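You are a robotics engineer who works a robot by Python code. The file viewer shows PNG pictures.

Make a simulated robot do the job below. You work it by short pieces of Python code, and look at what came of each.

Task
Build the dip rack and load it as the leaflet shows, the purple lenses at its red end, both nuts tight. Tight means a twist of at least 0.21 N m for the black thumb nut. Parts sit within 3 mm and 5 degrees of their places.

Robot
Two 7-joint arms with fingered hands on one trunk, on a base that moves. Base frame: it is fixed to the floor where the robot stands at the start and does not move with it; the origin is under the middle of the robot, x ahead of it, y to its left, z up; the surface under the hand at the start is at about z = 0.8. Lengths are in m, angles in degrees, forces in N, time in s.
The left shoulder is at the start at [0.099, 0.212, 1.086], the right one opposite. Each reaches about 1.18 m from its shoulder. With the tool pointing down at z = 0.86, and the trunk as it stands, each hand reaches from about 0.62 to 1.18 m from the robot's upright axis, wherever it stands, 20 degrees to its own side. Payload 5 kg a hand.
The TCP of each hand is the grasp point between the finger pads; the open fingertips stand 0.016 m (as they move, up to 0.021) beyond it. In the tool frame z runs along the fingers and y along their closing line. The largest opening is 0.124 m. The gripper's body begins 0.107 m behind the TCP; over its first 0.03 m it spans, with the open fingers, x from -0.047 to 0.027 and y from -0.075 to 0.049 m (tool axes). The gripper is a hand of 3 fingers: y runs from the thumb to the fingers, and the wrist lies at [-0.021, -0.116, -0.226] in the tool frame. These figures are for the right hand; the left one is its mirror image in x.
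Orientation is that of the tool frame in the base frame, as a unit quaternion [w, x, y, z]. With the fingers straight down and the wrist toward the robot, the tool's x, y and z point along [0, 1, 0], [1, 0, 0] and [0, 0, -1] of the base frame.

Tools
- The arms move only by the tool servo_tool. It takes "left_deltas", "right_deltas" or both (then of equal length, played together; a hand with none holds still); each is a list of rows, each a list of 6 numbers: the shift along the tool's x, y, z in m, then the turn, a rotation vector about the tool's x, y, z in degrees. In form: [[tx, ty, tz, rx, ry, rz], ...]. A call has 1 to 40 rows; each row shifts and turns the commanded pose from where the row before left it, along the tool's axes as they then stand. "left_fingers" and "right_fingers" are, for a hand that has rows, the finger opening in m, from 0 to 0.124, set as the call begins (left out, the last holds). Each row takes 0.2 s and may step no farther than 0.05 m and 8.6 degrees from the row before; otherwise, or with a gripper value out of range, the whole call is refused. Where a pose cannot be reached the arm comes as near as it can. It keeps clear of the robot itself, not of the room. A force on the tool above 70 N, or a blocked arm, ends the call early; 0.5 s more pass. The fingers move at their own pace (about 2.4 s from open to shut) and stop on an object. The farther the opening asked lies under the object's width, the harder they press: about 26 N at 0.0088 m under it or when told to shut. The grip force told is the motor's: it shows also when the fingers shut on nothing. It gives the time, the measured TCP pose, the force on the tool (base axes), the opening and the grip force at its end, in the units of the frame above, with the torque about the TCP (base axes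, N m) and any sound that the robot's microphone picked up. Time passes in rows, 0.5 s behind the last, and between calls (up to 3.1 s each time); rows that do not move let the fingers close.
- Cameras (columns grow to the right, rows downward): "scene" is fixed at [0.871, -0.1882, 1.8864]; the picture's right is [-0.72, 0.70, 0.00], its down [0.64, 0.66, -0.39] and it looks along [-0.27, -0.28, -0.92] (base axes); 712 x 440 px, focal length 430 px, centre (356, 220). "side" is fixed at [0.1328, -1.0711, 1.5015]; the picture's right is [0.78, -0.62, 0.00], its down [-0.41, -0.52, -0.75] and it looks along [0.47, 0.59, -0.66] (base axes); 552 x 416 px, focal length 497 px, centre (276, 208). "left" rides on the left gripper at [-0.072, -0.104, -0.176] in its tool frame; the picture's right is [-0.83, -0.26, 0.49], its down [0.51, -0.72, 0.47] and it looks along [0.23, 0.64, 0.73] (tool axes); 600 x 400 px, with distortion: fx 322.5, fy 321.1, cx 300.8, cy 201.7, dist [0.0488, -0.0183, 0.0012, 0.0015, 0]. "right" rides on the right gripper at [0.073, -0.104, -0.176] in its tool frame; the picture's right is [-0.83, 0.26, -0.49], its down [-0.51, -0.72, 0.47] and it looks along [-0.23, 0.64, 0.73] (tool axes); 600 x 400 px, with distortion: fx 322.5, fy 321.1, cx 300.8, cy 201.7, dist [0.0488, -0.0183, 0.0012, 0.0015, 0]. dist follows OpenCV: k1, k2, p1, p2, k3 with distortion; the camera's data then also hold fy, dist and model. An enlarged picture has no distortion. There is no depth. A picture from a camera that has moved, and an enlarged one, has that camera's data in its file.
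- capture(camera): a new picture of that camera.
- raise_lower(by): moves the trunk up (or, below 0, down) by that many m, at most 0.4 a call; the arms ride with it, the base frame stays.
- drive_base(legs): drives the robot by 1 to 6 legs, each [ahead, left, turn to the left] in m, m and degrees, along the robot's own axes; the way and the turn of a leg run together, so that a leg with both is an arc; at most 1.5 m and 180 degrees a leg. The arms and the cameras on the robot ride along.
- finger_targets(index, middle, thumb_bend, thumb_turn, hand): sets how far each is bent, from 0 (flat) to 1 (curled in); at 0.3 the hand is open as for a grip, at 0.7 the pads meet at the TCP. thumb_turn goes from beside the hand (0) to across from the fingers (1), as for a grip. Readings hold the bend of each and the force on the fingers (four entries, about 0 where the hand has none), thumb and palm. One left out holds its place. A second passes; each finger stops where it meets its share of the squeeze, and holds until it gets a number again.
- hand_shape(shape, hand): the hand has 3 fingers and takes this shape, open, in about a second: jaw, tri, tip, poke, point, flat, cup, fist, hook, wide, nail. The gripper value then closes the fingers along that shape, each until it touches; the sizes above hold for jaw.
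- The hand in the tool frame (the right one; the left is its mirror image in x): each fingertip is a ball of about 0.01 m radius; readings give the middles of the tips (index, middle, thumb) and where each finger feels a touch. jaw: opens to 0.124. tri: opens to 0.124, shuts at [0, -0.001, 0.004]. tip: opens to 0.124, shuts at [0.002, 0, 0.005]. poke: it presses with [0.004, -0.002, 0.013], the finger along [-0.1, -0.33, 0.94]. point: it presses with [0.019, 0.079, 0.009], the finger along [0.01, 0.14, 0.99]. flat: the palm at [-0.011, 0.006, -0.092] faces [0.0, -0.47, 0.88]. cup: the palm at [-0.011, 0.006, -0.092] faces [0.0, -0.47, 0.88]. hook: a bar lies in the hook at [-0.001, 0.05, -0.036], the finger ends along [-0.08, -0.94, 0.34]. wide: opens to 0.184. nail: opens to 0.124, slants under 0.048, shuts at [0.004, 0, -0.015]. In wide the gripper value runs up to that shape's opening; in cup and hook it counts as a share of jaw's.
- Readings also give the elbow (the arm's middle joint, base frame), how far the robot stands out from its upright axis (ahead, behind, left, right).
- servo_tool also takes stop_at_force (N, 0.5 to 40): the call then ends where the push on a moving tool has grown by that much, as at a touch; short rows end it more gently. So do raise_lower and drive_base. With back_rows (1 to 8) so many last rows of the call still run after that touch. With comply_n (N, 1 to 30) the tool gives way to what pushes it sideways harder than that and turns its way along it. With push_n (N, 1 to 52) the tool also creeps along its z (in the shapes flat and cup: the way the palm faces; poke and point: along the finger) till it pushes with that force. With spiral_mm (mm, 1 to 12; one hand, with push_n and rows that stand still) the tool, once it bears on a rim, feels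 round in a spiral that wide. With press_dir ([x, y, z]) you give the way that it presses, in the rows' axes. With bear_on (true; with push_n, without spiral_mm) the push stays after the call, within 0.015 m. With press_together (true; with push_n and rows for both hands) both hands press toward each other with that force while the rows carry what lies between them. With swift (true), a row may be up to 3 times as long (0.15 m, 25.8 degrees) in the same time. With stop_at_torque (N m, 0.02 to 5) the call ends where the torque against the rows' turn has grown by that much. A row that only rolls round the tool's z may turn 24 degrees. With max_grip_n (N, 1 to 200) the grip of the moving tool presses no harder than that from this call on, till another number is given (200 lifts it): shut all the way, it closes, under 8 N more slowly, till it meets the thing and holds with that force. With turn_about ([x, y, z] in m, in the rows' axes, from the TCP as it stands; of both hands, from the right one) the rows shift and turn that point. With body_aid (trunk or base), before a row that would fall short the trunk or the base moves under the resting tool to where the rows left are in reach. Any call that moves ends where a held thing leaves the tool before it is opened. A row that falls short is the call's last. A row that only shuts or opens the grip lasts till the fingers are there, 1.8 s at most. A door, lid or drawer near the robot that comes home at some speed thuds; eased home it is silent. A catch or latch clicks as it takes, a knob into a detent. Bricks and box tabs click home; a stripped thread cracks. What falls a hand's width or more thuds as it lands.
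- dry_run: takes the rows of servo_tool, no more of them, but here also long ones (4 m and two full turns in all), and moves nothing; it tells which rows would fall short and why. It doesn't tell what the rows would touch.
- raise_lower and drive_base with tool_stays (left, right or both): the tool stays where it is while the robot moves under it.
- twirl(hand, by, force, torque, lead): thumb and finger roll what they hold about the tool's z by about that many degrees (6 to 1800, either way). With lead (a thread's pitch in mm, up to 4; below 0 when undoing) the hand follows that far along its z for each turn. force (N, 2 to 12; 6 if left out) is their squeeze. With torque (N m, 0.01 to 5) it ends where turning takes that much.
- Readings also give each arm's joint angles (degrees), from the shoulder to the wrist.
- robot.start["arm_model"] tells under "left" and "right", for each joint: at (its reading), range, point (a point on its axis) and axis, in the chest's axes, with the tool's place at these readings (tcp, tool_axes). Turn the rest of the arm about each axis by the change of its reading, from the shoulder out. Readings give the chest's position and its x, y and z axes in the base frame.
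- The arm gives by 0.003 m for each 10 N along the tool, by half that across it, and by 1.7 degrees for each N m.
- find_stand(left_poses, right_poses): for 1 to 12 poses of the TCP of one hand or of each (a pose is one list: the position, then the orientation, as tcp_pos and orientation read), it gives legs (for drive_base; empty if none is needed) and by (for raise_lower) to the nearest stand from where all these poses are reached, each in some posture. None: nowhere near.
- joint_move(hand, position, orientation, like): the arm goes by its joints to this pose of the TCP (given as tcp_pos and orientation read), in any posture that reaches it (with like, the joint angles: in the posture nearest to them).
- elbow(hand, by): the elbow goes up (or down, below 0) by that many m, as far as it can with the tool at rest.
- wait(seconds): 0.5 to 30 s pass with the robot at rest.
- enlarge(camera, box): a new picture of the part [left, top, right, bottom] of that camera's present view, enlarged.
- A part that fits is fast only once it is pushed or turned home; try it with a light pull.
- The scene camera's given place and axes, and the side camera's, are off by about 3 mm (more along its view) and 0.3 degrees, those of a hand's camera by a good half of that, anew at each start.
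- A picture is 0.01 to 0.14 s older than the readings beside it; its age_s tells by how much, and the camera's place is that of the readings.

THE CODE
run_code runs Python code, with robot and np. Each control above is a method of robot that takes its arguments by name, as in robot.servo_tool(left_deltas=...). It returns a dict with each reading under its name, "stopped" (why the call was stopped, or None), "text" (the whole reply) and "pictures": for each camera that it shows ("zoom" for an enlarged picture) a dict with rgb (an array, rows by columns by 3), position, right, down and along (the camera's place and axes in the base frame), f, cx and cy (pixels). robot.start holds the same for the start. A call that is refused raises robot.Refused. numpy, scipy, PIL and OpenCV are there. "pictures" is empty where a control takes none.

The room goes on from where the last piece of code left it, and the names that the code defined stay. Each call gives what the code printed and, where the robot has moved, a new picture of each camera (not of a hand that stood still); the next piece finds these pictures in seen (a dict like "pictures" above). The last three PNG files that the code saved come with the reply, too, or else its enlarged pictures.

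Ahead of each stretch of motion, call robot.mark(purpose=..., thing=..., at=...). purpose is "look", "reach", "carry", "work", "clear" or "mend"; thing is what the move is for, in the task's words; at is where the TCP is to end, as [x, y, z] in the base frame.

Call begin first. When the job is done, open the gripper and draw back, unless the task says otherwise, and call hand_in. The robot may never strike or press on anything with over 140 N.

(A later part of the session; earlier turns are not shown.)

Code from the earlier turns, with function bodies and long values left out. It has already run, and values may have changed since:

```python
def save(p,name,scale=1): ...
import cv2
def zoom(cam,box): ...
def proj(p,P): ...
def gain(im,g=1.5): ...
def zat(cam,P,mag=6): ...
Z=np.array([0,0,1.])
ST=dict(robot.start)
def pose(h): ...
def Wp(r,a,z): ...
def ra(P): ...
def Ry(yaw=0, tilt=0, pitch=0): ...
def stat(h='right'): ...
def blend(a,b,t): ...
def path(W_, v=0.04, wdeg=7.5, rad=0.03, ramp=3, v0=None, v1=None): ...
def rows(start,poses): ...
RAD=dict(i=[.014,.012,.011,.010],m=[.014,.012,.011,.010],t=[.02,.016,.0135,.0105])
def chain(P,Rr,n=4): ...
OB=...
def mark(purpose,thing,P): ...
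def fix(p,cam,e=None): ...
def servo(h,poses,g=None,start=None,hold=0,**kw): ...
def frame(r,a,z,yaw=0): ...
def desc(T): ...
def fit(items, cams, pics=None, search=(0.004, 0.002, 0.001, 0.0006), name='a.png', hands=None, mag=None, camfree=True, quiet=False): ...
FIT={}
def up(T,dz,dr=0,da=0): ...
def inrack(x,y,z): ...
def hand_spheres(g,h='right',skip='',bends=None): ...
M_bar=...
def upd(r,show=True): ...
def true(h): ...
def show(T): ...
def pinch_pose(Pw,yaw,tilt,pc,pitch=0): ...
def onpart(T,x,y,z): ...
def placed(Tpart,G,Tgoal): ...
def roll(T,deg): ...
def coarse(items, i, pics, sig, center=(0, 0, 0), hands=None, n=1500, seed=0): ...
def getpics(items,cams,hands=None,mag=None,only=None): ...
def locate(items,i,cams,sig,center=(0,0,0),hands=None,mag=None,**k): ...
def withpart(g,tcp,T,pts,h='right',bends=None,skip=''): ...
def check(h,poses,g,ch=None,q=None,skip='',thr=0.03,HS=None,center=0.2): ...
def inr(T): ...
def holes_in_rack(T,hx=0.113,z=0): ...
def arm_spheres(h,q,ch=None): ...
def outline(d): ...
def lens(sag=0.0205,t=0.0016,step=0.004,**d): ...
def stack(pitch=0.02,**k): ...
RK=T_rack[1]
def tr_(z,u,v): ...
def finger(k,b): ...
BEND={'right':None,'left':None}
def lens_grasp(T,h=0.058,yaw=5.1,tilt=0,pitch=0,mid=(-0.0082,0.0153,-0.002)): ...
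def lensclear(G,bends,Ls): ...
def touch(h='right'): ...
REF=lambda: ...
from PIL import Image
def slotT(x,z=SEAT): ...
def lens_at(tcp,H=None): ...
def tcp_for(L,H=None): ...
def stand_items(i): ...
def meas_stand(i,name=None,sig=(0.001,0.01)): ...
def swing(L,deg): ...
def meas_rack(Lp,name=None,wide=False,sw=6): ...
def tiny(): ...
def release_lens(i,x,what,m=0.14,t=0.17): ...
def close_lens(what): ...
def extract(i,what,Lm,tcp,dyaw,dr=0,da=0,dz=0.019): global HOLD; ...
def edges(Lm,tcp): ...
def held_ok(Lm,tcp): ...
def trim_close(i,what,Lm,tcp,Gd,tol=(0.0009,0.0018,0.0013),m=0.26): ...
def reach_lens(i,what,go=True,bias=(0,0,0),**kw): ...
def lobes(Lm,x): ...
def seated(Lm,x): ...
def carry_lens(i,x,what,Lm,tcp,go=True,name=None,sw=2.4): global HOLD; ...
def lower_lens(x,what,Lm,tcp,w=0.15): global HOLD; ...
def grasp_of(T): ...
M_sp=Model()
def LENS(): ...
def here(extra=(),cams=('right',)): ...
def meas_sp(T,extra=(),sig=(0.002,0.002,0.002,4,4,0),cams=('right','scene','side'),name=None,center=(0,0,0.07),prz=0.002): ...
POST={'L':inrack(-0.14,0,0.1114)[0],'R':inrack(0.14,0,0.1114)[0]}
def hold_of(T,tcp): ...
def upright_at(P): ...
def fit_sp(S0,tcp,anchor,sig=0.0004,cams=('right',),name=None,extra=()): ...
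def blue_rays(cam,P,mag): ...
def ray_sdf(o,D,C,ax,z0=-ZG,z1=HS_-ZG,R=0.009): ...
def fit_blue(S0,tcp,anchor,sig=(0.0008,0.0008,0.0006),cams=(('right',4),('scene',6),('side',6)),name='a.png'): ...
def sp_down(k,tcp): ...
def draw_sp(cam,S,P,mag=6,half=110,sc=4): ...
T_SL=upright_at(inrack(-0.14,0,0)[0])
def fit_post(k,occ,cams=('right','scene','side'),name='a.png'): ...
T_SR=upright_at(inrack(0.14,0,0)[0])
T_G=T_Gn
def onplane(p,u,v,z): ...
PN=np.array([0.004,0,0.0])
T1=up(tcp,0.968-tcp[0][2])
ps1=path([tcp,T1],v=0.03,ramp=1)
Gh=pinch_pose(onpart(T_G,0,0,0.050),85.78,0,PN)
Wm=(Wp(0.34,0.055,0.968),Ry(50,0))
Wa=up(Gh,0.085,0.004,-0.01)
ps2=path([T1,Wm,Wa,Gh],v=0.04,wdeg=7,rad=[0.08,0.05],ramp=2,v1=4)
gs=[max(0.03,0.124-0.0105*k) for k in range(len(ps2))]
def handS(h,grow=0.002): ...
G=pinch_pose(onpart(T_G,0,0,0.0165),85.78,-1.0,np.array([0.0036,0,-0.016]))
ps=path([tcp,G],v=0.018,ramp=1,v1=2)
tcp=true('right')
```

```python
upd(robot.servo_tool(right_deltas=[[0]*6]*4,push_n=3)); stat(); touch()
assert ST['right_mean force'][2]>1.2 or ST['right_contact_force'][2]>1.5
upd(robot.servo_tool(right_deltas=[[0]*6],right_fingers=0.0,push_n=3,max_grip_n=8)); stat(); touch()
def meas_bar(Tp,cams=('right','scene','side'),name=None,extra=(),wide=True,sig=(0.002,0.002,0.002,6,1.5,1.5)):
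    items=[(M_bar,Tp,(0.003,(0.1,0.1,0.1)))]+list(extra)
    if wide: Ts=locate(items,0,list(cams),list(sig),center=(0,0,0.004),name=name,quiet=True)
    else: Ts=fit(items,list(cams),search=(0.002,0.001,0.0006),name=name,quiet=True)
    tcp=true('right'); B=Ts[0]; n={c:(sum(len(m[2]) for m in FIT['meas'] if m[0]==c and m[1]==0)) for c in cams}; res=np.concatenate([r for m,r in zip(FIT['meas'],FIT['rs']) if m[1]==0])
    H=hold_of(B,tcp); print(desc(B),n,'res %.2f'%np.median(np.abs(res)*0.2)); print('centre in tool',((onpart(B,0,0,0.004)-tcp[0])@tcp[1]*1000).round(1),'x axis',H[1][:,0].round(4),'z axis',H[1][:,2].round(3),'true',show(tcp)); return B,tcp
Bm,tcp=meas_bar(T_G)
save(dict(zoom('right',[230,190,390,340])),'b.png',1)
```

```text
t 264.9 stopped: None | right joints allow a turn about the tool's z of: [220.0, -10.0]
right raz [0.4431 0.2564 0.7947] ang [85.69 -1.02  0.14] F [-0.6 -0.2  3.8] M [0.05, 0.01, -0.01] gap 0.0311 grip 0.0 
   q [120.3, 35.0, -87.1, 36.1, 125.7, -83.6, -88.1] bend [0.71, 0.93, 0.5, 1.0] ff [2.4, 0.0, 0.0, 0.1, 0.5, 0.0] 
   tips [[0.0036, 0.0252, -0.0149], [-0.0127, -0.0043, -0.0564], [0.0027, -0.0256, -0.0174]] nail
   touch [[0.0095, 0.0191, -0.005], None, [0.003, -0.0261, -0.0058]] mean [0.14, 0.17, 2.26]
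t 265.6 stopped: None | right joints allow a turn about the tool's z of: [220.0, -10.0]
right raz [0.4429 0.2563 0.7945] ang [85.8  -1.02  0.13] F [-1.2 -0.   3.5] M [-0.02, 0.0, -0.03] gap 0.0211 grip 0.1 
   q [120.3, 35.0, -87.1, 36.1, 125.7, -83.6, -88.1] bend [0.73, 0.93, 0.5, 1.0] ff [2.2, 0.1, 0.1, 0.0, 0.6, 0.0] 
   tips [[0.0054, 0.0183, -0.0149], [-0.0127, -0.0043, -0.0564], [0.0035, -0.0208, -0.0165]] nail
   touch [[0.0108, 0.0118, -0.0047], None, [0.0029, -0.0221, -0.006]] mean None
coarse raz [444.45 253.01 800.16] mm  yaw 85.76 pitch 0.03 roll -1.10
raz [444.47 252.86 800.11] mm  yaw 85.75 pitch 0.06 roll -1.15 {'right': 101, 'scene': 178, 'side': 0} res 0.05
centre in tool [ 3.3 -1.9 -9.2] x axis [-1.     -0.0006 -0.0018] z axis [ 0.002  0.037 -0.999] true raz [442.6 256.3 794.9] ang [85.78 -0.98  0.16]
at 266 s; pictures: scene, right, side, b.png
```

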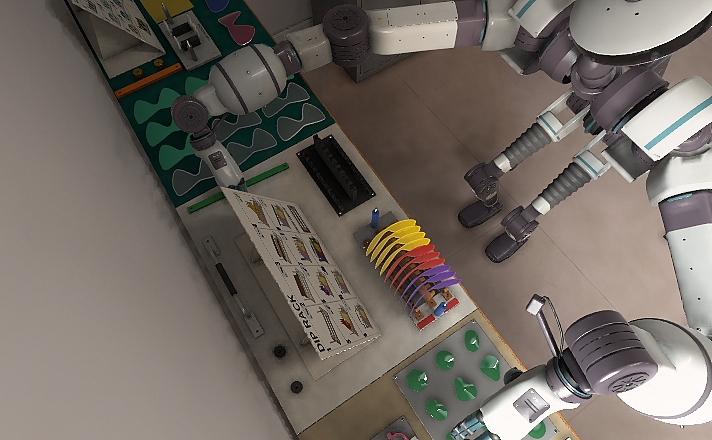

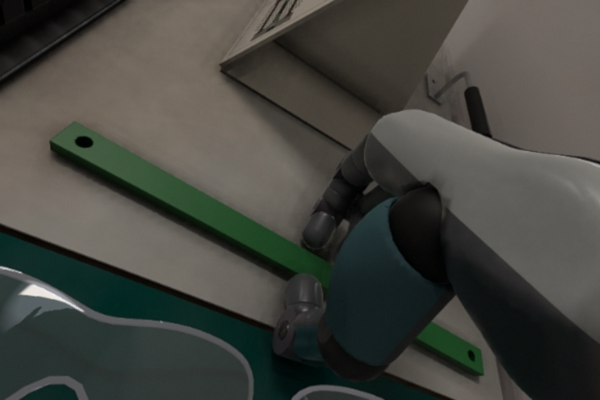

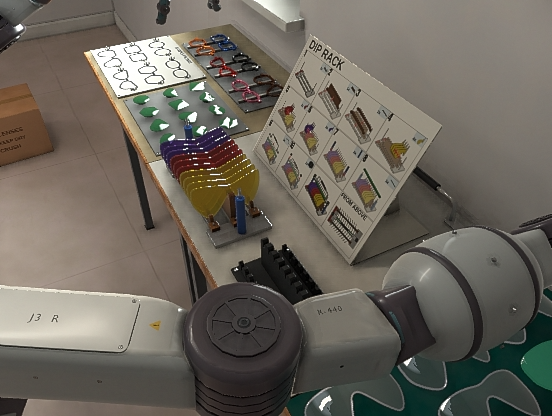

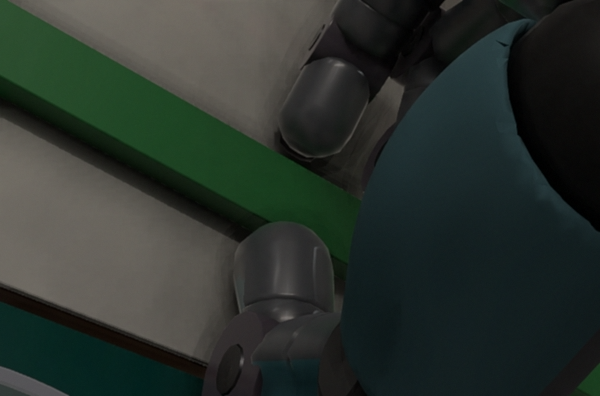

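```python
upd(robot.servo_tool(right_deltas=[[0]*6]*2,push_n=3)); stat(); touch()
Bm,tcp=meas_bar(T_G)
save(dict(zoom('right',[230,190,390,340])),'b.png',1)
```

```text
t 266.5 stopped: None | right joints allow a turn about the tool's z of: [220.0, -10.0]
right raz [0.4423 0.2566 0.7945] ang [85.69 -1.02  0.14] F [-0.3  0.5  3.8] M [0.0, -0.01, 0.0] gap 0.0135 grip 8.7 
   q [120.3, 35.0, -87.2, 36.1, 125.6, -83.6, -88.1] bend [0.74, 0.96, 0.5, 1.0] ff [7.1, 0.1, 0.0, 0.0, 5.6, 0.0] 
   tips [[0.0058, 0.0137, -0.015], [-0.013, -0.0044, -0.0622], [0.0026, -0.0189, -0.0177]] nail
   touch [[0.0047, 0.0072, -0.0104], None, [0.0032, -0.0109, -0.0139]] mean [0.49, 0.58, 2.01]
coarse raz [445.11 252.77 800.21] mm  yaw 85.79 pitch 0.20 roll -1.17
raz [444.98 252.72 800.35] mm  yaw 85.84 pitch 0.10 roll -1.34 {'right': 112, 'scene': 179, 'side': 0} res 0.05
centre in tool [  3.4  -2.2 -10. ] x axis [-1.      0.0011 -0.001 ] z axis [ 0.001  0.039 -0.999] true raz [442.8 256.3 794.4] ang [85.77 -0.92  0.16]
at 267 s; pictures: scene, right, side, b.png
```

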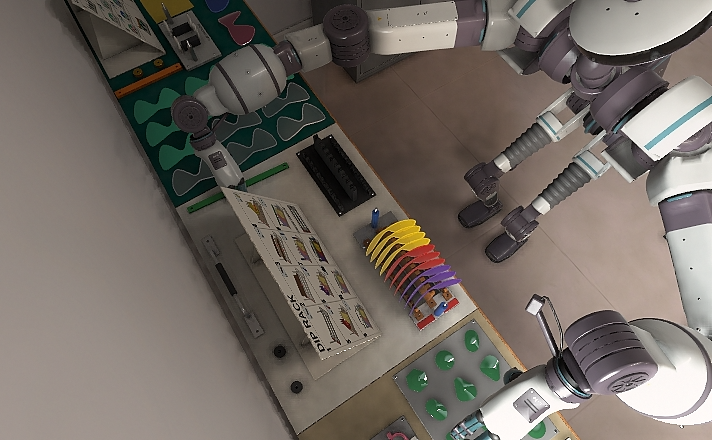

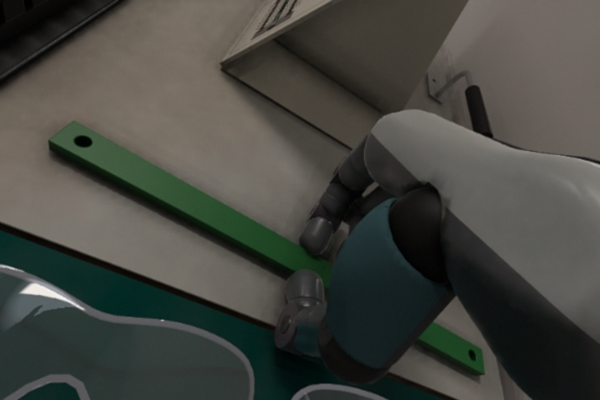

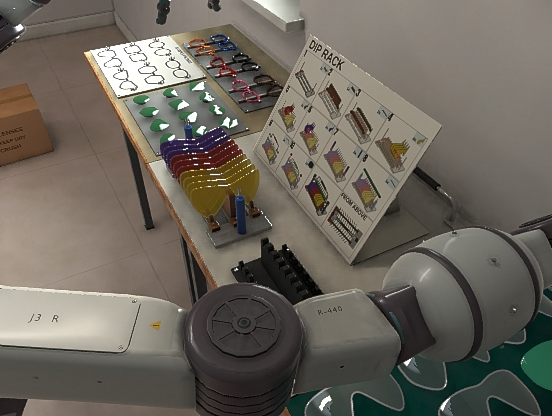

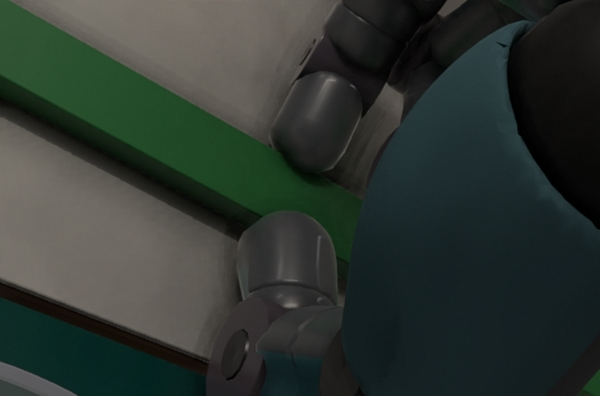

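```python
HOLD=hold_of(T_G,tcp); HOLD=hold_of(blend(Bm,T_G,0.0),tcp)
mark('carry','green bar',inrack(0,0,0.085)[0])
servo('right',[up(tcp,0.005),up(tcp,0.012),up(tcp,0.020)],start=tcp); stat(); touch()
Bm,tcp=meas_bar(lens_at(up(tcp,0.019)),sig=(0.002,0.002,0.002,10,2,2))
save(dict(zoom('right',[230,190,390,340])),'b.png',1)
```

```text
t 267.6 stopped: None | right joints allow a turn about the tool's z of: [230.0, -10.0]
right raz [0.442  0.2561 0.8128] ang [85.8  -1.02  0.13] F [ 0.4 -0.2  0.1] M [-0.01, 0.01, -0.02] gap 0.0109 grip 8.3 
   q [121.4, 35.4, -86.5, 37.0, 125.0, -84.5, -86.9] bend [0.74, 1.0, 0.5, 1.0] ff [6.8, 0.1, 0.0, 0.1, 6.6, 0.1] 
   tips [[0.0064, 0.0142, -0.014], [-0.0128, -0.0032, -0.0708], [0.0026, -0.0189, -0.0177]] nail
   touch [[0.0032, 0.0067, -0.0101], None, [0.0019, -0.0108, -0.0119]] mean None
coarse raz [445.46 252.76 817.34] mm  yaw 87.88 pitch -0.51 roll -2.81
raz [445.32 252.86 817.25] mm  yaw 87.83 pitch -0.50 roll -2.29 {'right': 110, 'scene': 175, 'side': 0} res 0.04
centre in tool [ 3.4 -1.7 -7.9] x axis [-0.9993  0.0372 -0.0089] z axis [ 0.011  0.056 -0.998] true raz [443.6 256.3 813.4] ang [85.7  -0.95  0.05]
at 268 s; pictures: scene, right, side, b.png
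```

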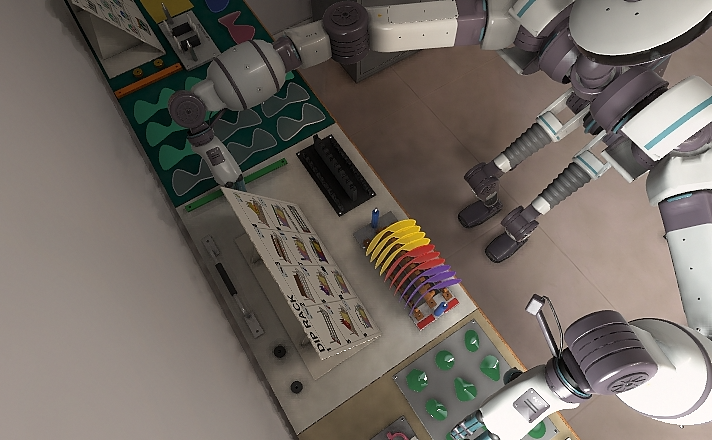

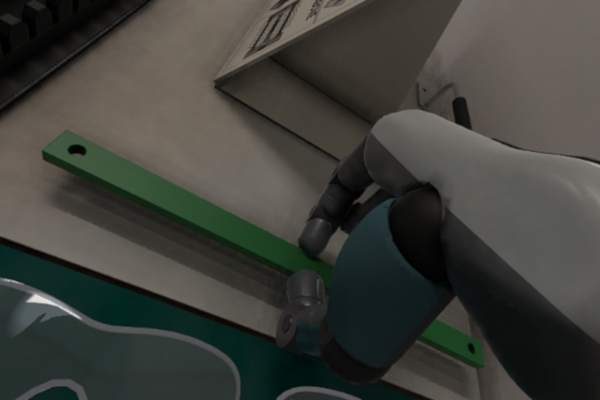

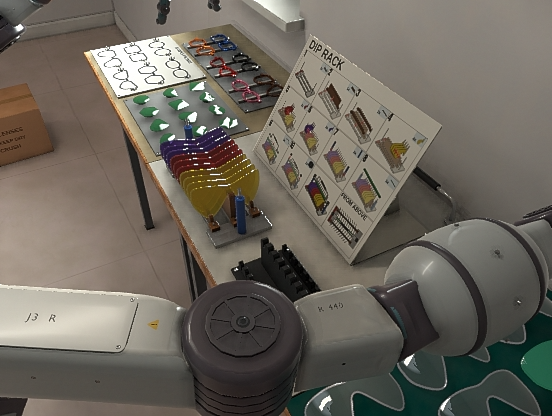

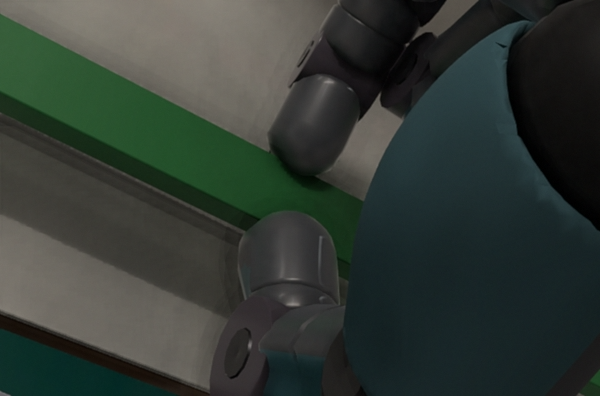

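```python
HOLD=hold_of(Bm,tcp); T2=up(tcp,0.045,0.003,-0.015)
servo('right',path([tcp,T2],v=0.012,ramp=1),start=tcp); stat(); touch()
Bm,tcp=meas_bar(lens_at(T2),sig=(0.002,0.002,0.002,5,2,2))
save(dict(zoom('right',[230,190,390,340])),'b.png',1)
```

```text
t 269.0 stopped: None | right joints allow a turn about the tool's z of: [230.0, -20.0]
right raz [0.4455 0.2409 0.8582] ang [85.8  -1.02  0.13] F [ 0.2  0.5 -0.3] M [0.0, 0.0, 0.02] gap 0.0109 grip 7.5 
   q [124.2, 39.1, -86.8, 43.6, 125.1, -85.0, -82.7] bend [0.74, 1.0, 0.5, 1.0] ff [6.9, 0.0, 0.0, 0.0, 6.6, 0.0] 
   tips [[0.0064, 0.0142, -0.014], [-0.0128, -0.0032, -0.0708], [0.0026, -0.0189, -0.0177]] nail
   touch [[0.0035, 0.0071, -0.0099], None, [0.0017, -0.0114, -0.0123]] mean None
coarse raz [448.47 238.31 864.68] mm  yaw 87.82 pitch -0.74 roll -2.92
raz [448.54 238.25 864.62] mm  yaw 87.78 pitch -0.68 roll -3.02 {'right': 107, 'scene': 180, 'side': 0} res 0.07
centre in tool [ 3.2 -2.3 -8.8] x axis [-0.9993  0.0352 -0.0127] z axis [ 0.015  0.068 -0.998] true raz [446.1 241.6 859.9] ang [85.77 -0.93  0.08]
at 269 s; pictures: scene, right, side, b.png
```

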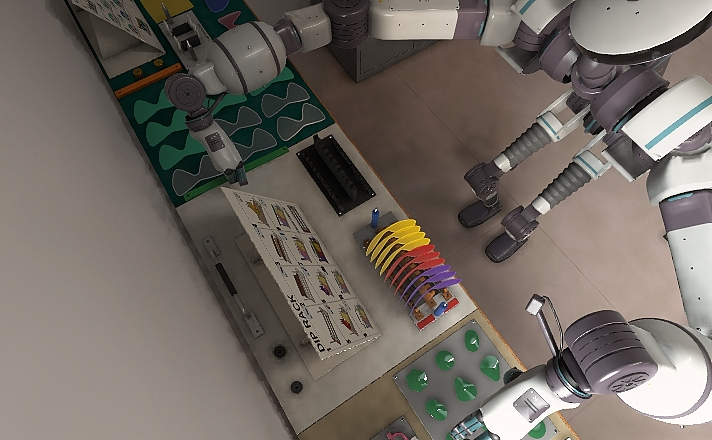

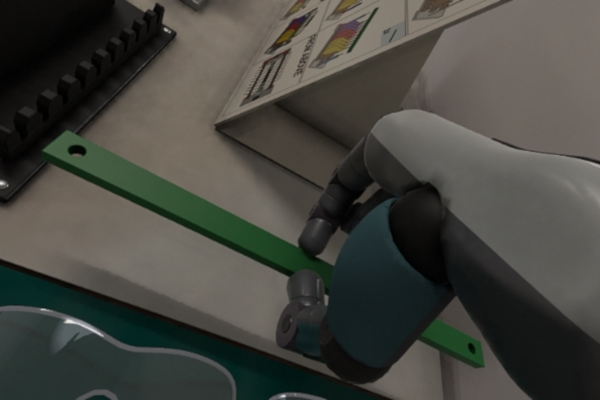

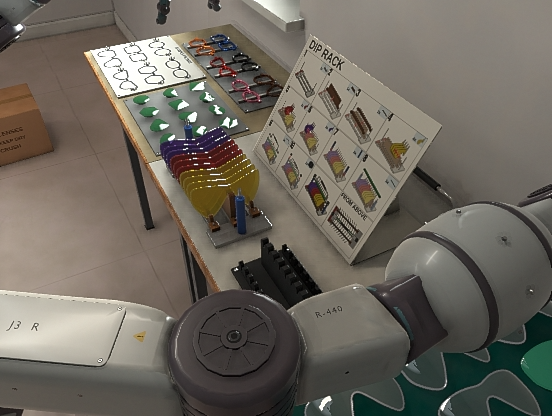

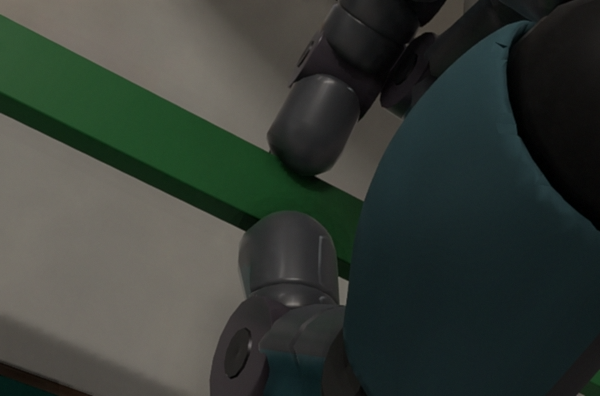

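```python
HOLD=hold_of(Bm,tcp)
BARp=[(x,0,0.004,0.009) for x in np.linspace(-0.145,0.145,21)]
G=tcp_for(inrack(0,0,0.1114+0.013)); print(show(G))
W1=tcp_for(frame(0.448,0.17,0.955,80)); W2=tcp_for(frame(0.34,0.02,0.962,35)); W3=tcp_for(frame(0.12,-0.005,0.962,4)); W4=up(G,0.022)
ps=path([tcp,W1,W2,W3,W4,G],v=0.036,wdeg=5.5,rad=[0.06,0.08,0.06,0.02],ramp=3,v1=4)
OB.pop('green',None)
check('right',ps,0.02,HS=withpart(0.02,tcp,Bm,BARp),center=0,thr=0.06)
print(robot.dry_run(right_deltas=rows(tcp,ps))['text'][:200])
```

```text
raz [  3.3   2.  929.9] ang [-1.87 -3.92  0.87]
25 rows; ik err 0.0001 margin (17, 17, array([142.,  48., -96., 127.,  62., -75.,  77.])) end [140.  25. -97. 119.  60. -87.  98.] {'wall': (58, 'part', 0), 'table': (52, 'm', 0), 'postR': (10, 'part', 24), 'stand': (10, 'part', 1), 'lenses': (13, 't', 24), 'postL': (10, 'part', 24), 'spL': (32, 'part', 24), 'spR': (32, 'part', 24)}
every row is in reach
right fingertips at the last pose, as now bent (base frame): [[0.565, -0.335, 0.944], [0.54, -0.35, 0.999], [0.532, -0.331, 0.945]]
at 269 s; pictures: scene, side
```

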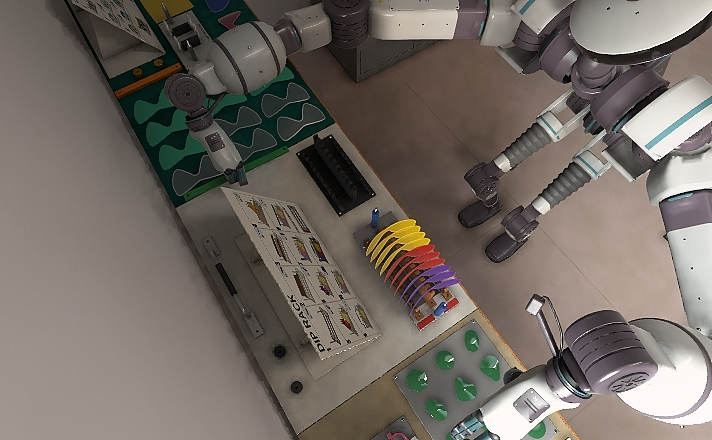

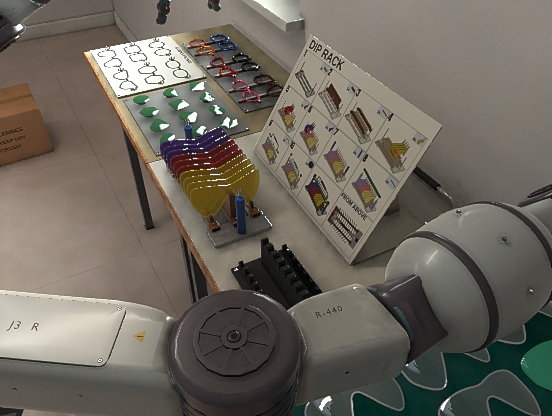

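```python
import inspect
print(len(ps))
for p in ps: show(p)
```

```text
25
at 269 s; pictures: none, as the robot has not moved
```

```python
print(show(tcp)); 
for p in ps: print(show(p), desc(lens_at(p)))
stat()
print(OB.keys())
```

```text
raz [446.1 241.6 859.9] ang [85.77 -0.93  0.08]
raz [446.1 236.4 866.8] ang [85.18 -1.16  0.12] raz [448.5  233.05 871.5 ] mm  yaw 87.19 pitch -0.65 roll -2.78
raz [446.1 226.  880.6] ang [84.   -1.62  0.22] raz [448.42 222.65 885.27] mm  yaw 86.00 pitch -0.56 roll -2.32
raz [446.  210.5 901.2] ang [82.22 -2.31  0.39] raz [448.3  207.05 905.93] mm  yaw 84.22 pitch -0.42 roll -1.63
raz [444.  188.3 927.5] ang [79.18 -3.17  0.62] raz [446.24 184.71 932.1 ] mm  yaw 81.18 pitch -0.22 roll -0.76
raz [436.1 163.5 946. ] ang [74.25 -3.76  0.81] raz [438.06 159.81 950.61] mm  yaw 76.27 pitch -0.05 roll -0.16
raz [424.8 143.7 951.7] ang [68.98 -3.92  0.87] raz [426.44 139.83 956.35] mm  yaw 71.00 pitch -0.00 roll -0.00
raz [412.6 126.2 952.6] ang [63.71 -3.92  0.87] raz [413.82 122.17 957.22] mm  yaw 65.73 pitch 0.00 roll -0.00
raz [400.3 108.7 953.4] ang [58.44 -3.92  0.87] raz [401.17 104.57 958.04] mm  yaw 60.47 pitch 0.00 roll -0.00
raz [388.   91.2 954.2] ang [53.17 -3.92  0.87] raz [388.52  87.01 958.86] mm  yaw 55.20 pitch -0.00 roll -0.00
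raz [375.8  73.7 955.1] ang [47.91 -3.92  0.87] raz [375.86  69.48 959.68] mm  yaw 49.93 pitch -0.00 roll -0.00
raz [362.8  56.5 955.8] ang [42.64 -3.92  0.87] raz [362.5   52.35 960.47] mm  yaw 44.66 pitch -0.00 roll -0.00
raz [345.4  41.7 956.5] ang [37.37 -3.92  0.87] raz [344.75  37.58 961.13] mm  yaw 39.39 pitch -0.00 roll -0.00
raz [322.8  29.7 957. ] ang [32.1  -3.92  0.87] raz [321.78  25.6  961.6 ] mm  yaw 34.12 pitch 0.00 roll 0.00
raz [294.7  20.5 957.3] ang [26.83 -3.92  0.87] raz [293.27  16.58 961.9 ] mm  yaw 28.85 pitch 0.00 roll -0.00
raz [261.5  14.6 957.4] ang [21.67 -3.92  0.87] raz [259.7   10.76 962.  ] mm  yaw 23.69 pitch 0.00 roll 0.00
raz [227.2  10.5 957.4] ang [16.8  -3.92  0.87] raz [225.14   6.82 962.  ] mm  yaw 18.83 pitch 0.00 roll 0.00
raz [193.    6.4 957.4] ang [11.93 -3.92  0.87] raz [190.6    2.92 962.  ] mm  yaw 13.96 pitch 0.00 roll -0.00
raz [158.7   2.7 957.3] ang [ 7.35 -3.92  0.87] raz [156.05  -0.58 961.88] mm  yaw 9.37 pitch 0.00 roll -0.00
raz [124.3   0.4 956.7] ang [ 3.75 -3.92  0.87] raz [121.45  -2.73 961.34] mm  yaw 5.77 pitch 0.00 roll 0.00
raz [ 89.8  -0.4 955.7] ang [ 1.26 -3.92  0.87] raz [ 86.86  -3.38 960.33] mm  yaw 3.28 pitch 0.00 roll 0.00
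raz [ 55.4   0.3 954.3] ang [-0.2  -3.92  0.87] raz [ 52.34  -2.63 958.89] mm  yaw 1.83 pitch 0.00 roll 0.00
raz [ 27.9   1.2 953. ] ang [-1.08 -3.92  0.87] raz [ 24.75  -1.66 957.63] mm  yaw 0.94 pitch 0.00 roll 0.00
raz [  7.8   1.8 949. ] ang [-1.73 -3.92  0.87] raz [  4.7   -0.96 953.6 ] mm  yaw 0.29 pitch 0.00 roll -0.00
raz [  3.3   2.  936.8] ang [-1.87 -3.92  0.87] raz [  0.2  -0.8 941.4] mm  yaw 0.15 pitch 0.00 roll -0.00
raz [  3.3   2.  929.9] ang [-1.87 -3.92  0.87] raz [  0.2  -0.8 934.5] mm  yaw 0.15 pitch 0.00 roll -0.00
right raz [0.4455 0.2409 0.8582] ang [85.8  -1.02  0.13] F [ 0.2  0.5 -0.3] M [0.0, 0.0, 0.02] gap 0.0109 grip 7.5 
   q [124.2, 39.1, -86.8, 43.6, 125.1, -85.0, -82.7] bend [0.74, 1.0, 0.5, 1.0] ff [6.9, 0.0, 0.0, 0.0, 6.6, 0.0] 
   tips [[0.0064, 0.0142, -0.014], [-0.0128, -0.0032, -0.0708], [0.0026, -0.0189, -0.0177]] nail
dict_keys(['leaflet', 'leafbase', 'wall', 'table', 'postR', 'handle', 'strut1', 'strut2', 'sill', 'stand', 'lenses', 'postL', 'spL', 'spR', 'leaf2'])
at 269 s; pictures: none, as the robot has not moved
```

```python
ps2=list(ps)
ps2[0]=up(ps[0],0.002,0,0.003); ps2[1]=up(ps[1],0.004,0,0.005); ps2[2]=up(ps[2],0.003,0,0.003)
mark('carry','green bar',tcp_for(inrack(0,0,0.090))[0])
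r=servo('right',ps2,start=tcp); print(r['stopped']); stat()
Bm,tcp=meas_bar(lens_at(G),extra=REF()+LENS()+[(M_sp,T_SL,None),(M_sp,T_SR,None)],name='a.png')
print(inr(Bm))
```

```text
t 274.5 stopped: None | right joints allow a turn about the tool's z of: [110.0, -250.0]
None
right raz [0.0024 0.0027 0.9296] ang [-2.04 -4.29  0.97] F [ 0.2 -0.1  0.6] M [-0.03, 0.0, 0.0] gap 0.0107 grip 8.4 
   q [139.6, 25.3, -96.2, 119.3, 59.2, -87.7, 98.2] bend [0.74, 1.0, 0.5, 1.0] ff [5.9, 0.0, 0.0, 0.1, 5.7, 0.1] 
   tips [[0.0064, 0.0142, -0.014], [-0.0128, -0.0032, -0.0708], [0.0037, -0.0194, -0.0169]] nail
coarse raz [ -0.65   0.51 932.97] mm  yaw -3.61 pitch -1.77 roll 3.96
raz [ -1.03   0.63 933.06] mm  yaw -3.62 pitch -1.59 roll 5.36 {'right': 112, 'scene': 171, 'side': 0} res 0.07
centre in tool [ 3.9 -1.7 -6.8] x axis [-0.9987 -0.025  -0.0449] z axis [ 0.045 -0.016 -0.999] true raz [  2.7   2.4 930.4] ang [-2.06 -4.38  0.87]
rack xyz [ -1.22   1.44 122.96] yaw -3.77 pitch -1.59 roll 5.36
at 275 s; pictures: scene, right, side, a.png
```

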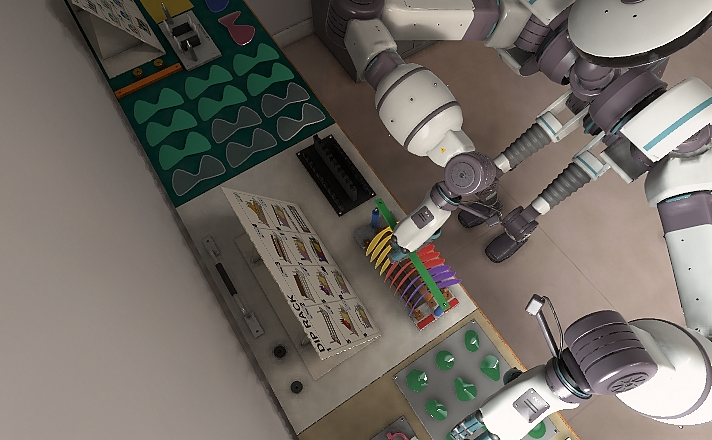

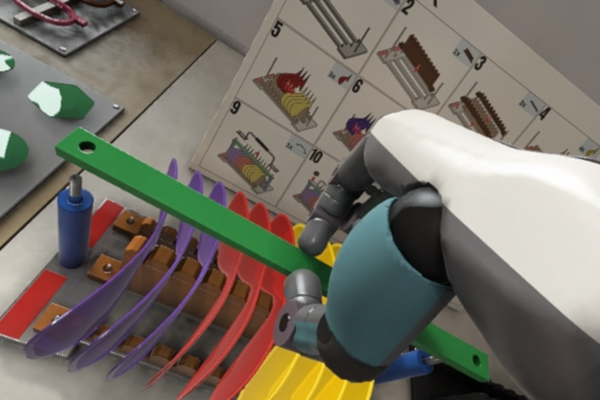

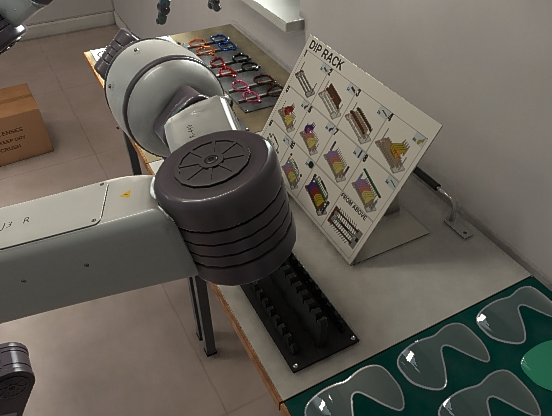

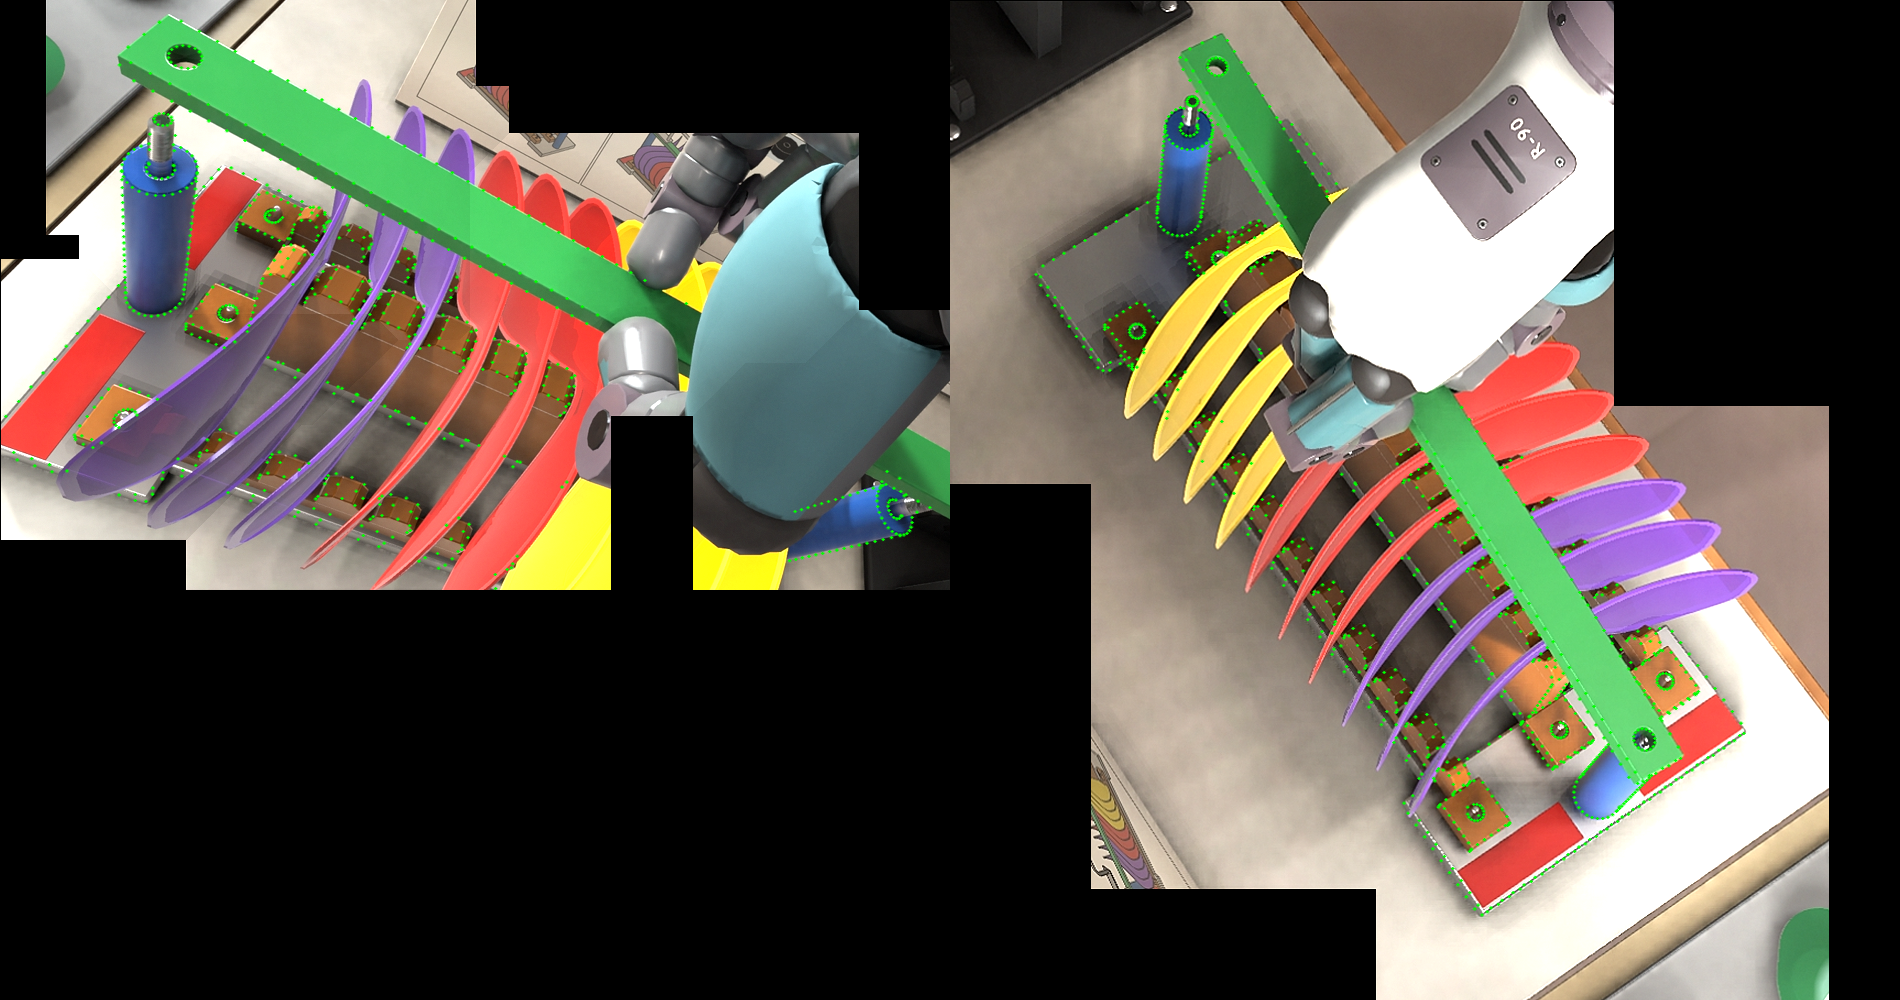

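```python
EXB=lambda: REF()+LENS()+[(M_sp,T_SL,None),(M_sp,T_SR,None)]
Bm2,tcp=meas_bar(Bm,extra=EXB(),name=None,wide=False)
print(inr(Bm2))
for s in(-1,1): print((ra(onpart(Bm2,0.14*s,0,0))*1000).round(1))
HOLD=hold_of(Bm2,tcp)
G2=tcp_for(inrack(0,0,0.1114+0.004)); print(show(G2))
G3=tcp_for(inrack(0,0,0.090)); print(show(G3))
tiny()
```

```text
raz [ -1.01   0.68 933.11] mm  yaw -3.63 pitch -1.58 roll 5.37 {'right': 111, 'scene': 171, 'side': 0} res 0.07
centre in tool [ 3.9 -1.8 -6.8] x axis [-0.9987 -0.0252 -0.0451] z axis [ 0.045 -0.017 -0.999] true raz [  2.7   2.5 930.4] ang [-2.06 -4.36  0.89]
rack xyz [ -1.21   1.48 123.01] yaw -3.78 pitch -1.58 roll 5.37
[-140.7    9.5  929.3]
[138.7  -8.2 937. ]
raz [  3.7   1.  922.5] ang [1.59 0.97 2.61]
raz [  3.7   1.  897.1] ang [1.59 0.97 2.61]
at 275 s; pictures: t.png
```

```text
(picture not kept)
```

```python
ps=path([tcp,G2],v=0.008,wdeg=2.0,ramp=1); print(len(ps))
for p in ps: B=lens_at(p); print([(ra(onpart(B,0.14*s,0,0))*1000).round(1) for s in(-1,1)])
r=servo('right',ps,start=tcp); print(r['stopped']); stat()
Bm,tcp=meas_bar(lens_at(G2),extra=EXB(),name=None,sig=(0.001,0.001,0.001,2,1,1))
print(inr(Bm))
for s in(-1,1): print((ra(onpart(Bm,0.14*s,0,0))*1000).round(1))
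tiny()
```

```text
5
[array([-140.6,    8.2,  928.7]), array([138.9,  -7.2, 935.6])]
[array([-140.4,    5.5,  927.7]), array([139.3,  -5.2, 932.8])]
[array([-140.2,    2.8,  926.8]), array([139.7,  -3.3, 929.9])]
[array([-139.9,    0.1,  925.9]), array([140. ,  -1.4, 927. ])]
[array([-139.8,   -1.2,  925.5]), array([140.2,  -0.4, 925.5])]
t 275.8 stopped: None | right joints allow a turn about the tool's z of: [130.0, -240.0]
None
right raz [0.0051 0.0004 0.9216] ang [1.45 1.19 2.67] F [-0.1  0.1 -0.5] M [-0.02, -0.01, 0.02] gap 0.0106 grip 7.8 
   q [137.6, 27.3, -94.9, 117.6, 63.3, -83.1, 92.4] bend [0.74, 1.0, 0.5, 1.0] ff [5.8, 0.1, 0.0, 0.0, 6.2, 0.0] 
   tips [[0.0064, 0.0142, -0.014], [-0.0128, -0.0032, -0.0708], [0.0037, -0.0194, -0.0169]] nail
coarse raz [  1.34  -1.36 923.75] mm  yaw 0.07 pitch -0.26 roll 0.05
raz [  1.08  -1.08 924.58] mm  yaw 0.10 pitch -0.20 roll 0.69 {'right': 113, 'scene': 169, 'side': 0} res 0.07
centre in tool [ 4.  -1.6 -6.5] x axis [-0.9985 -0.0257 -0.0478] z axis [ 0.049 -0.032 -0.998] true raz [  4.7   0.5 921.9] ang [1.57 1.15 2.57]
rack xyz [  0.88  -0.29 114.48] yaw -0.05 pitch -0.20 roll 0.69
[-138.9   -1.3  924.1]
[141.1  -0.8 925.1]
at 276 s; pictures: scene, right, side, t.png
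```

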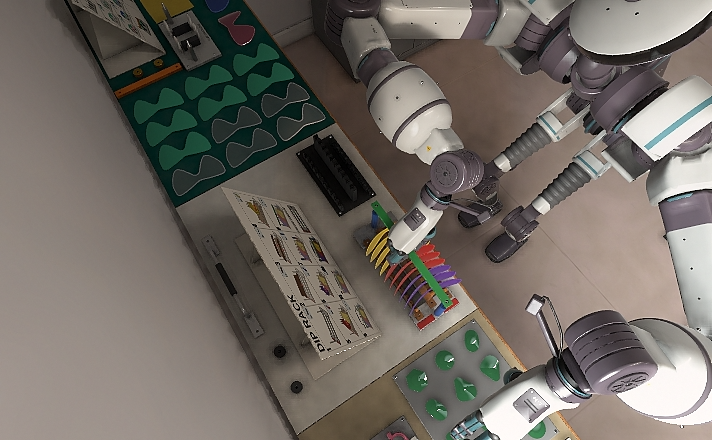

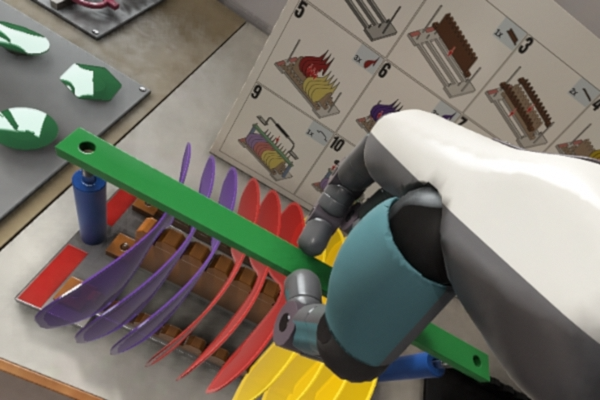

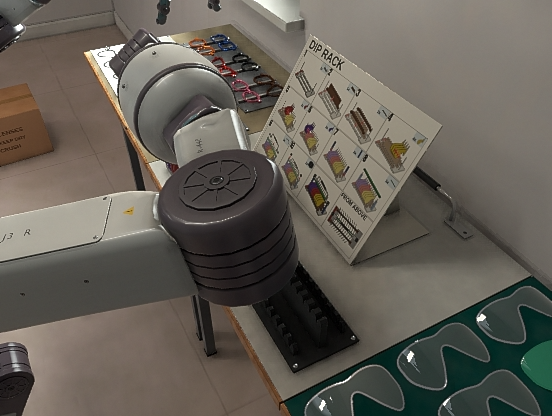

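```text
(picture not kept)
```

```python
HOLD=hold_of(Bm,tcp)
tg=[tcp_for(inrack(0,0,z)) for z in (0.1135,0.1120,0.110,0.108,0.105,0.102)]
r=servo('right',tg,start=tcp,stop_at_force=3); print(r['stopped']); stat()
Bm,tcp=meas_bar(lens_at(tg[-1]),extra=EXB(),name=None,sig=(0.001,0.001,0.002,2,1,1))
print(inr(Bm))
for s in(-1,1): print((ra(onpart(Bm,0.14*s,0,0))*1000).round(1))
tiny()
```

```text
t 277.5 stopped: None | right joints allow a turn about the tool's z of: [130.0, -240.0]
None
right raz [0.0029 0.0009 0.9083] ang [1.54 1.8  3.19] F [ 0.2  0.4 -1.2] M [0.04, -0.03, -0.05] gap 0.0102 grip 7.4 
   q [136.4, 27.3, -95.9, 117.3, 62.6, -81.9, 92.9] bend [0.74, 1.0, 0.5, 1.0] ff [6.6, 0.0, 0.0, 0.0, 7.1, 0.0] 
   tips [[0.0062, 0.0128, -0.0151], [-0.0128, -0.0032, -0.0708], [0.0037, -0.0194, -0.0169]] nail
coarse raz [ -0.06  -0.12 911.02] mm  yaw 0.12 pitch -4.66 roll 10.04
raz [  0.11  -0.25 911.36] mm  yaw 0.13 pitch -4.53 roll 7.72 {'right': 100, 'scene': 162, 'side': 0} res 0.07
centre in tool [ 3.5 -2.5 -5.3] x axis [-0.9912 -0.0248 -0.1302] z axis [ 0.133 -0.164 -0.978] true raz [  3.    1.6 909.7] ang [1.41 1.81 2.99]
rack xyz [ -0.09   0.55 101.26] yaw -0.02 pitch -4.53 roll 7.72
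[-139.5   -0.6  900.3]
[139.7   0.1 922.4]
at 278 s; pictures: scene, right, side, t.png
```

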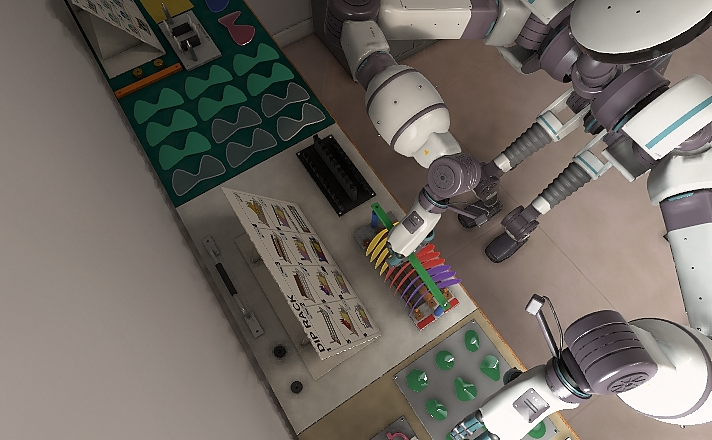

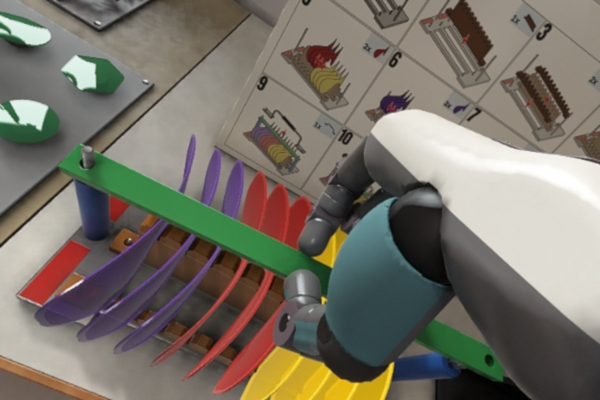

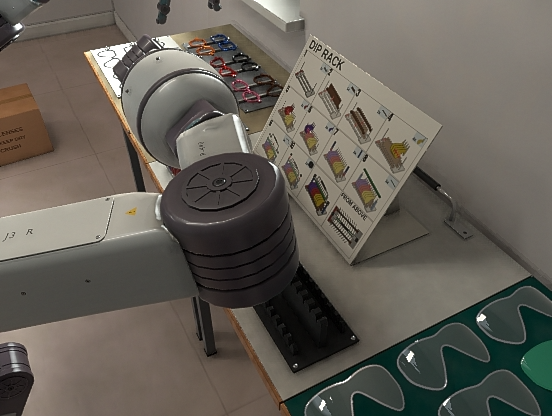

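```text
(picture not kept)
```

```python
PR=POST['R']; PL=POST['L']
print(type(PR),PR)
ims=[]
for cam in('scene','right'):
    for P in (Wp(0.1402,-0.0004,0.922),Wp(-0.1398,-0.0012,0.912)):
        z=zat(cam,P,6); zf=fix(z,cam); im=gain(z['rgb'],1.3).copy()
        u,v=proj(zf,P); x0=int(np.clip(u-130,0,im.shape[1]-260)); y0=int(np.clip(v-130,0,im.shape[0]-260))
        c=cv2.resize(im[y0:y0+260,x0:x0+260],None,fx=2,fy=2,interpolation=cv2.INTER_CUBIC); ims.append(c)
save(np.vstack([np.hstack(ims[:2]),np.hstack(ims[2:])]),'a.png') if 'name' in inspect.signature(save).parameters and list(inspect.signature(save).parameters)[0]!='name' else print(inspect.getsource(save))
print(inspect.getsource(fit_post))
```

```text
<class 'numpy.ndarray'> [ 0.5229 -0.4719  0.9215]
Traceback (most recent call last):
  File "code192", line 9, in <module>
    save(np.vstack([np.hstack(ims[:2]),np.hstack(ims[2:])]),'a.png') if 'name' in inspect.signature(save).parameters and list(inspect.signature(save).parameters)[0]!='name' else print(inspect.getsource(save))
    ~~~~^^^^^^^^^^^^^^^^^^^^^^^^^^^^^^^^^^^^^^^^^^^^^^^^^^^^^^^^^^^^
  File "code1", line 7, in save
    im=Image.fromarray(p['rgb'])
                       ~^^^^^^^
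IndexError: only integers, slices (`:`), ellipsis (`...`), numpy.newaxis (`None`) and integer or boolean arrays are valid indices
at 278 s; pictures: 2428_zoom.png, 2429_zoom.png, 2430_zoom.png
```

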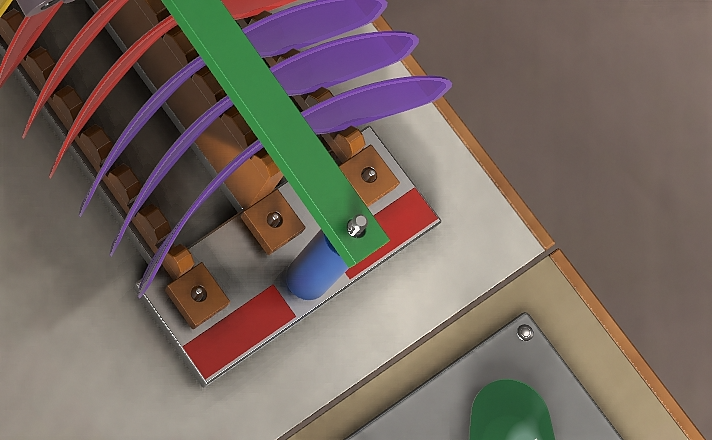

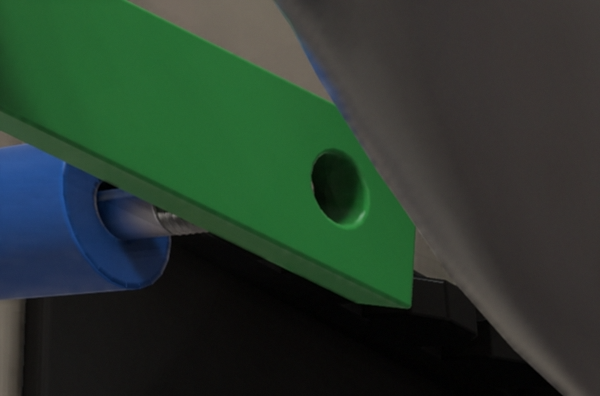

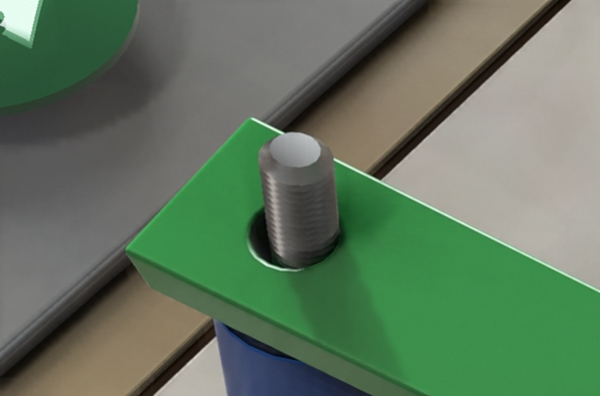

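```python
def crop(cam,P,half=110,k=3,mag=6,g=1.5,marks=()):
    z=zat(cam,P,mag); zf=fix(z,cam); im=gain(z['rgb'],g).copy()
    u,v=proj(zf,P); x0=int(np.clip(u-half,0,im.shape[1]-2*half)); y0=int(np.clip(v-half,0,im.shape[0]-2*half))
    c=cv2.resize(im[y0:y0+2*half,x0:x0+2*half],None,fx=k,fy=k,interpolation=cv2.INTER_CUBIC)
    for Q,col in marks:
        for q in np.atleast_2d(Q):
            a,b=proj(zf,q); cv2.circle(c,(int(round((a-x0+0.5)*k-0.5)),int(round((b-y0+0.5)*k-0.5))),1,col,-1)
    return c
def ring(T,x,y,z,r,n=24): return np.array([onpart(T,x+r*np.cos(t),y+r*np.sin(t),z) for t in np.arange(n)*2*np.pi/n])
def png(im,name='a.png'): Image.fromarray(np.ascontiguousarray(im)).save(name)
TP=(POST['R'],RK)
mk=[(ring(TP,0,0,0,0.002),(255,0,0)),(ring(TP,0,0,-0.001,0.003),(255,0,255)),(ring(Bm,0.14,0,0.0078,0.00365),(255,255,0))]
a=crop('scene',POST['R'],half=55,k=6); b=crop('scene',POST['R'],half=55,k=6,marks=mk); c=crop('right',POST['R'],half=165,k=2,g=2.5)
png(np.hstack([a,b,c]))
```

```text
at 278 s; pictures: a.png
```

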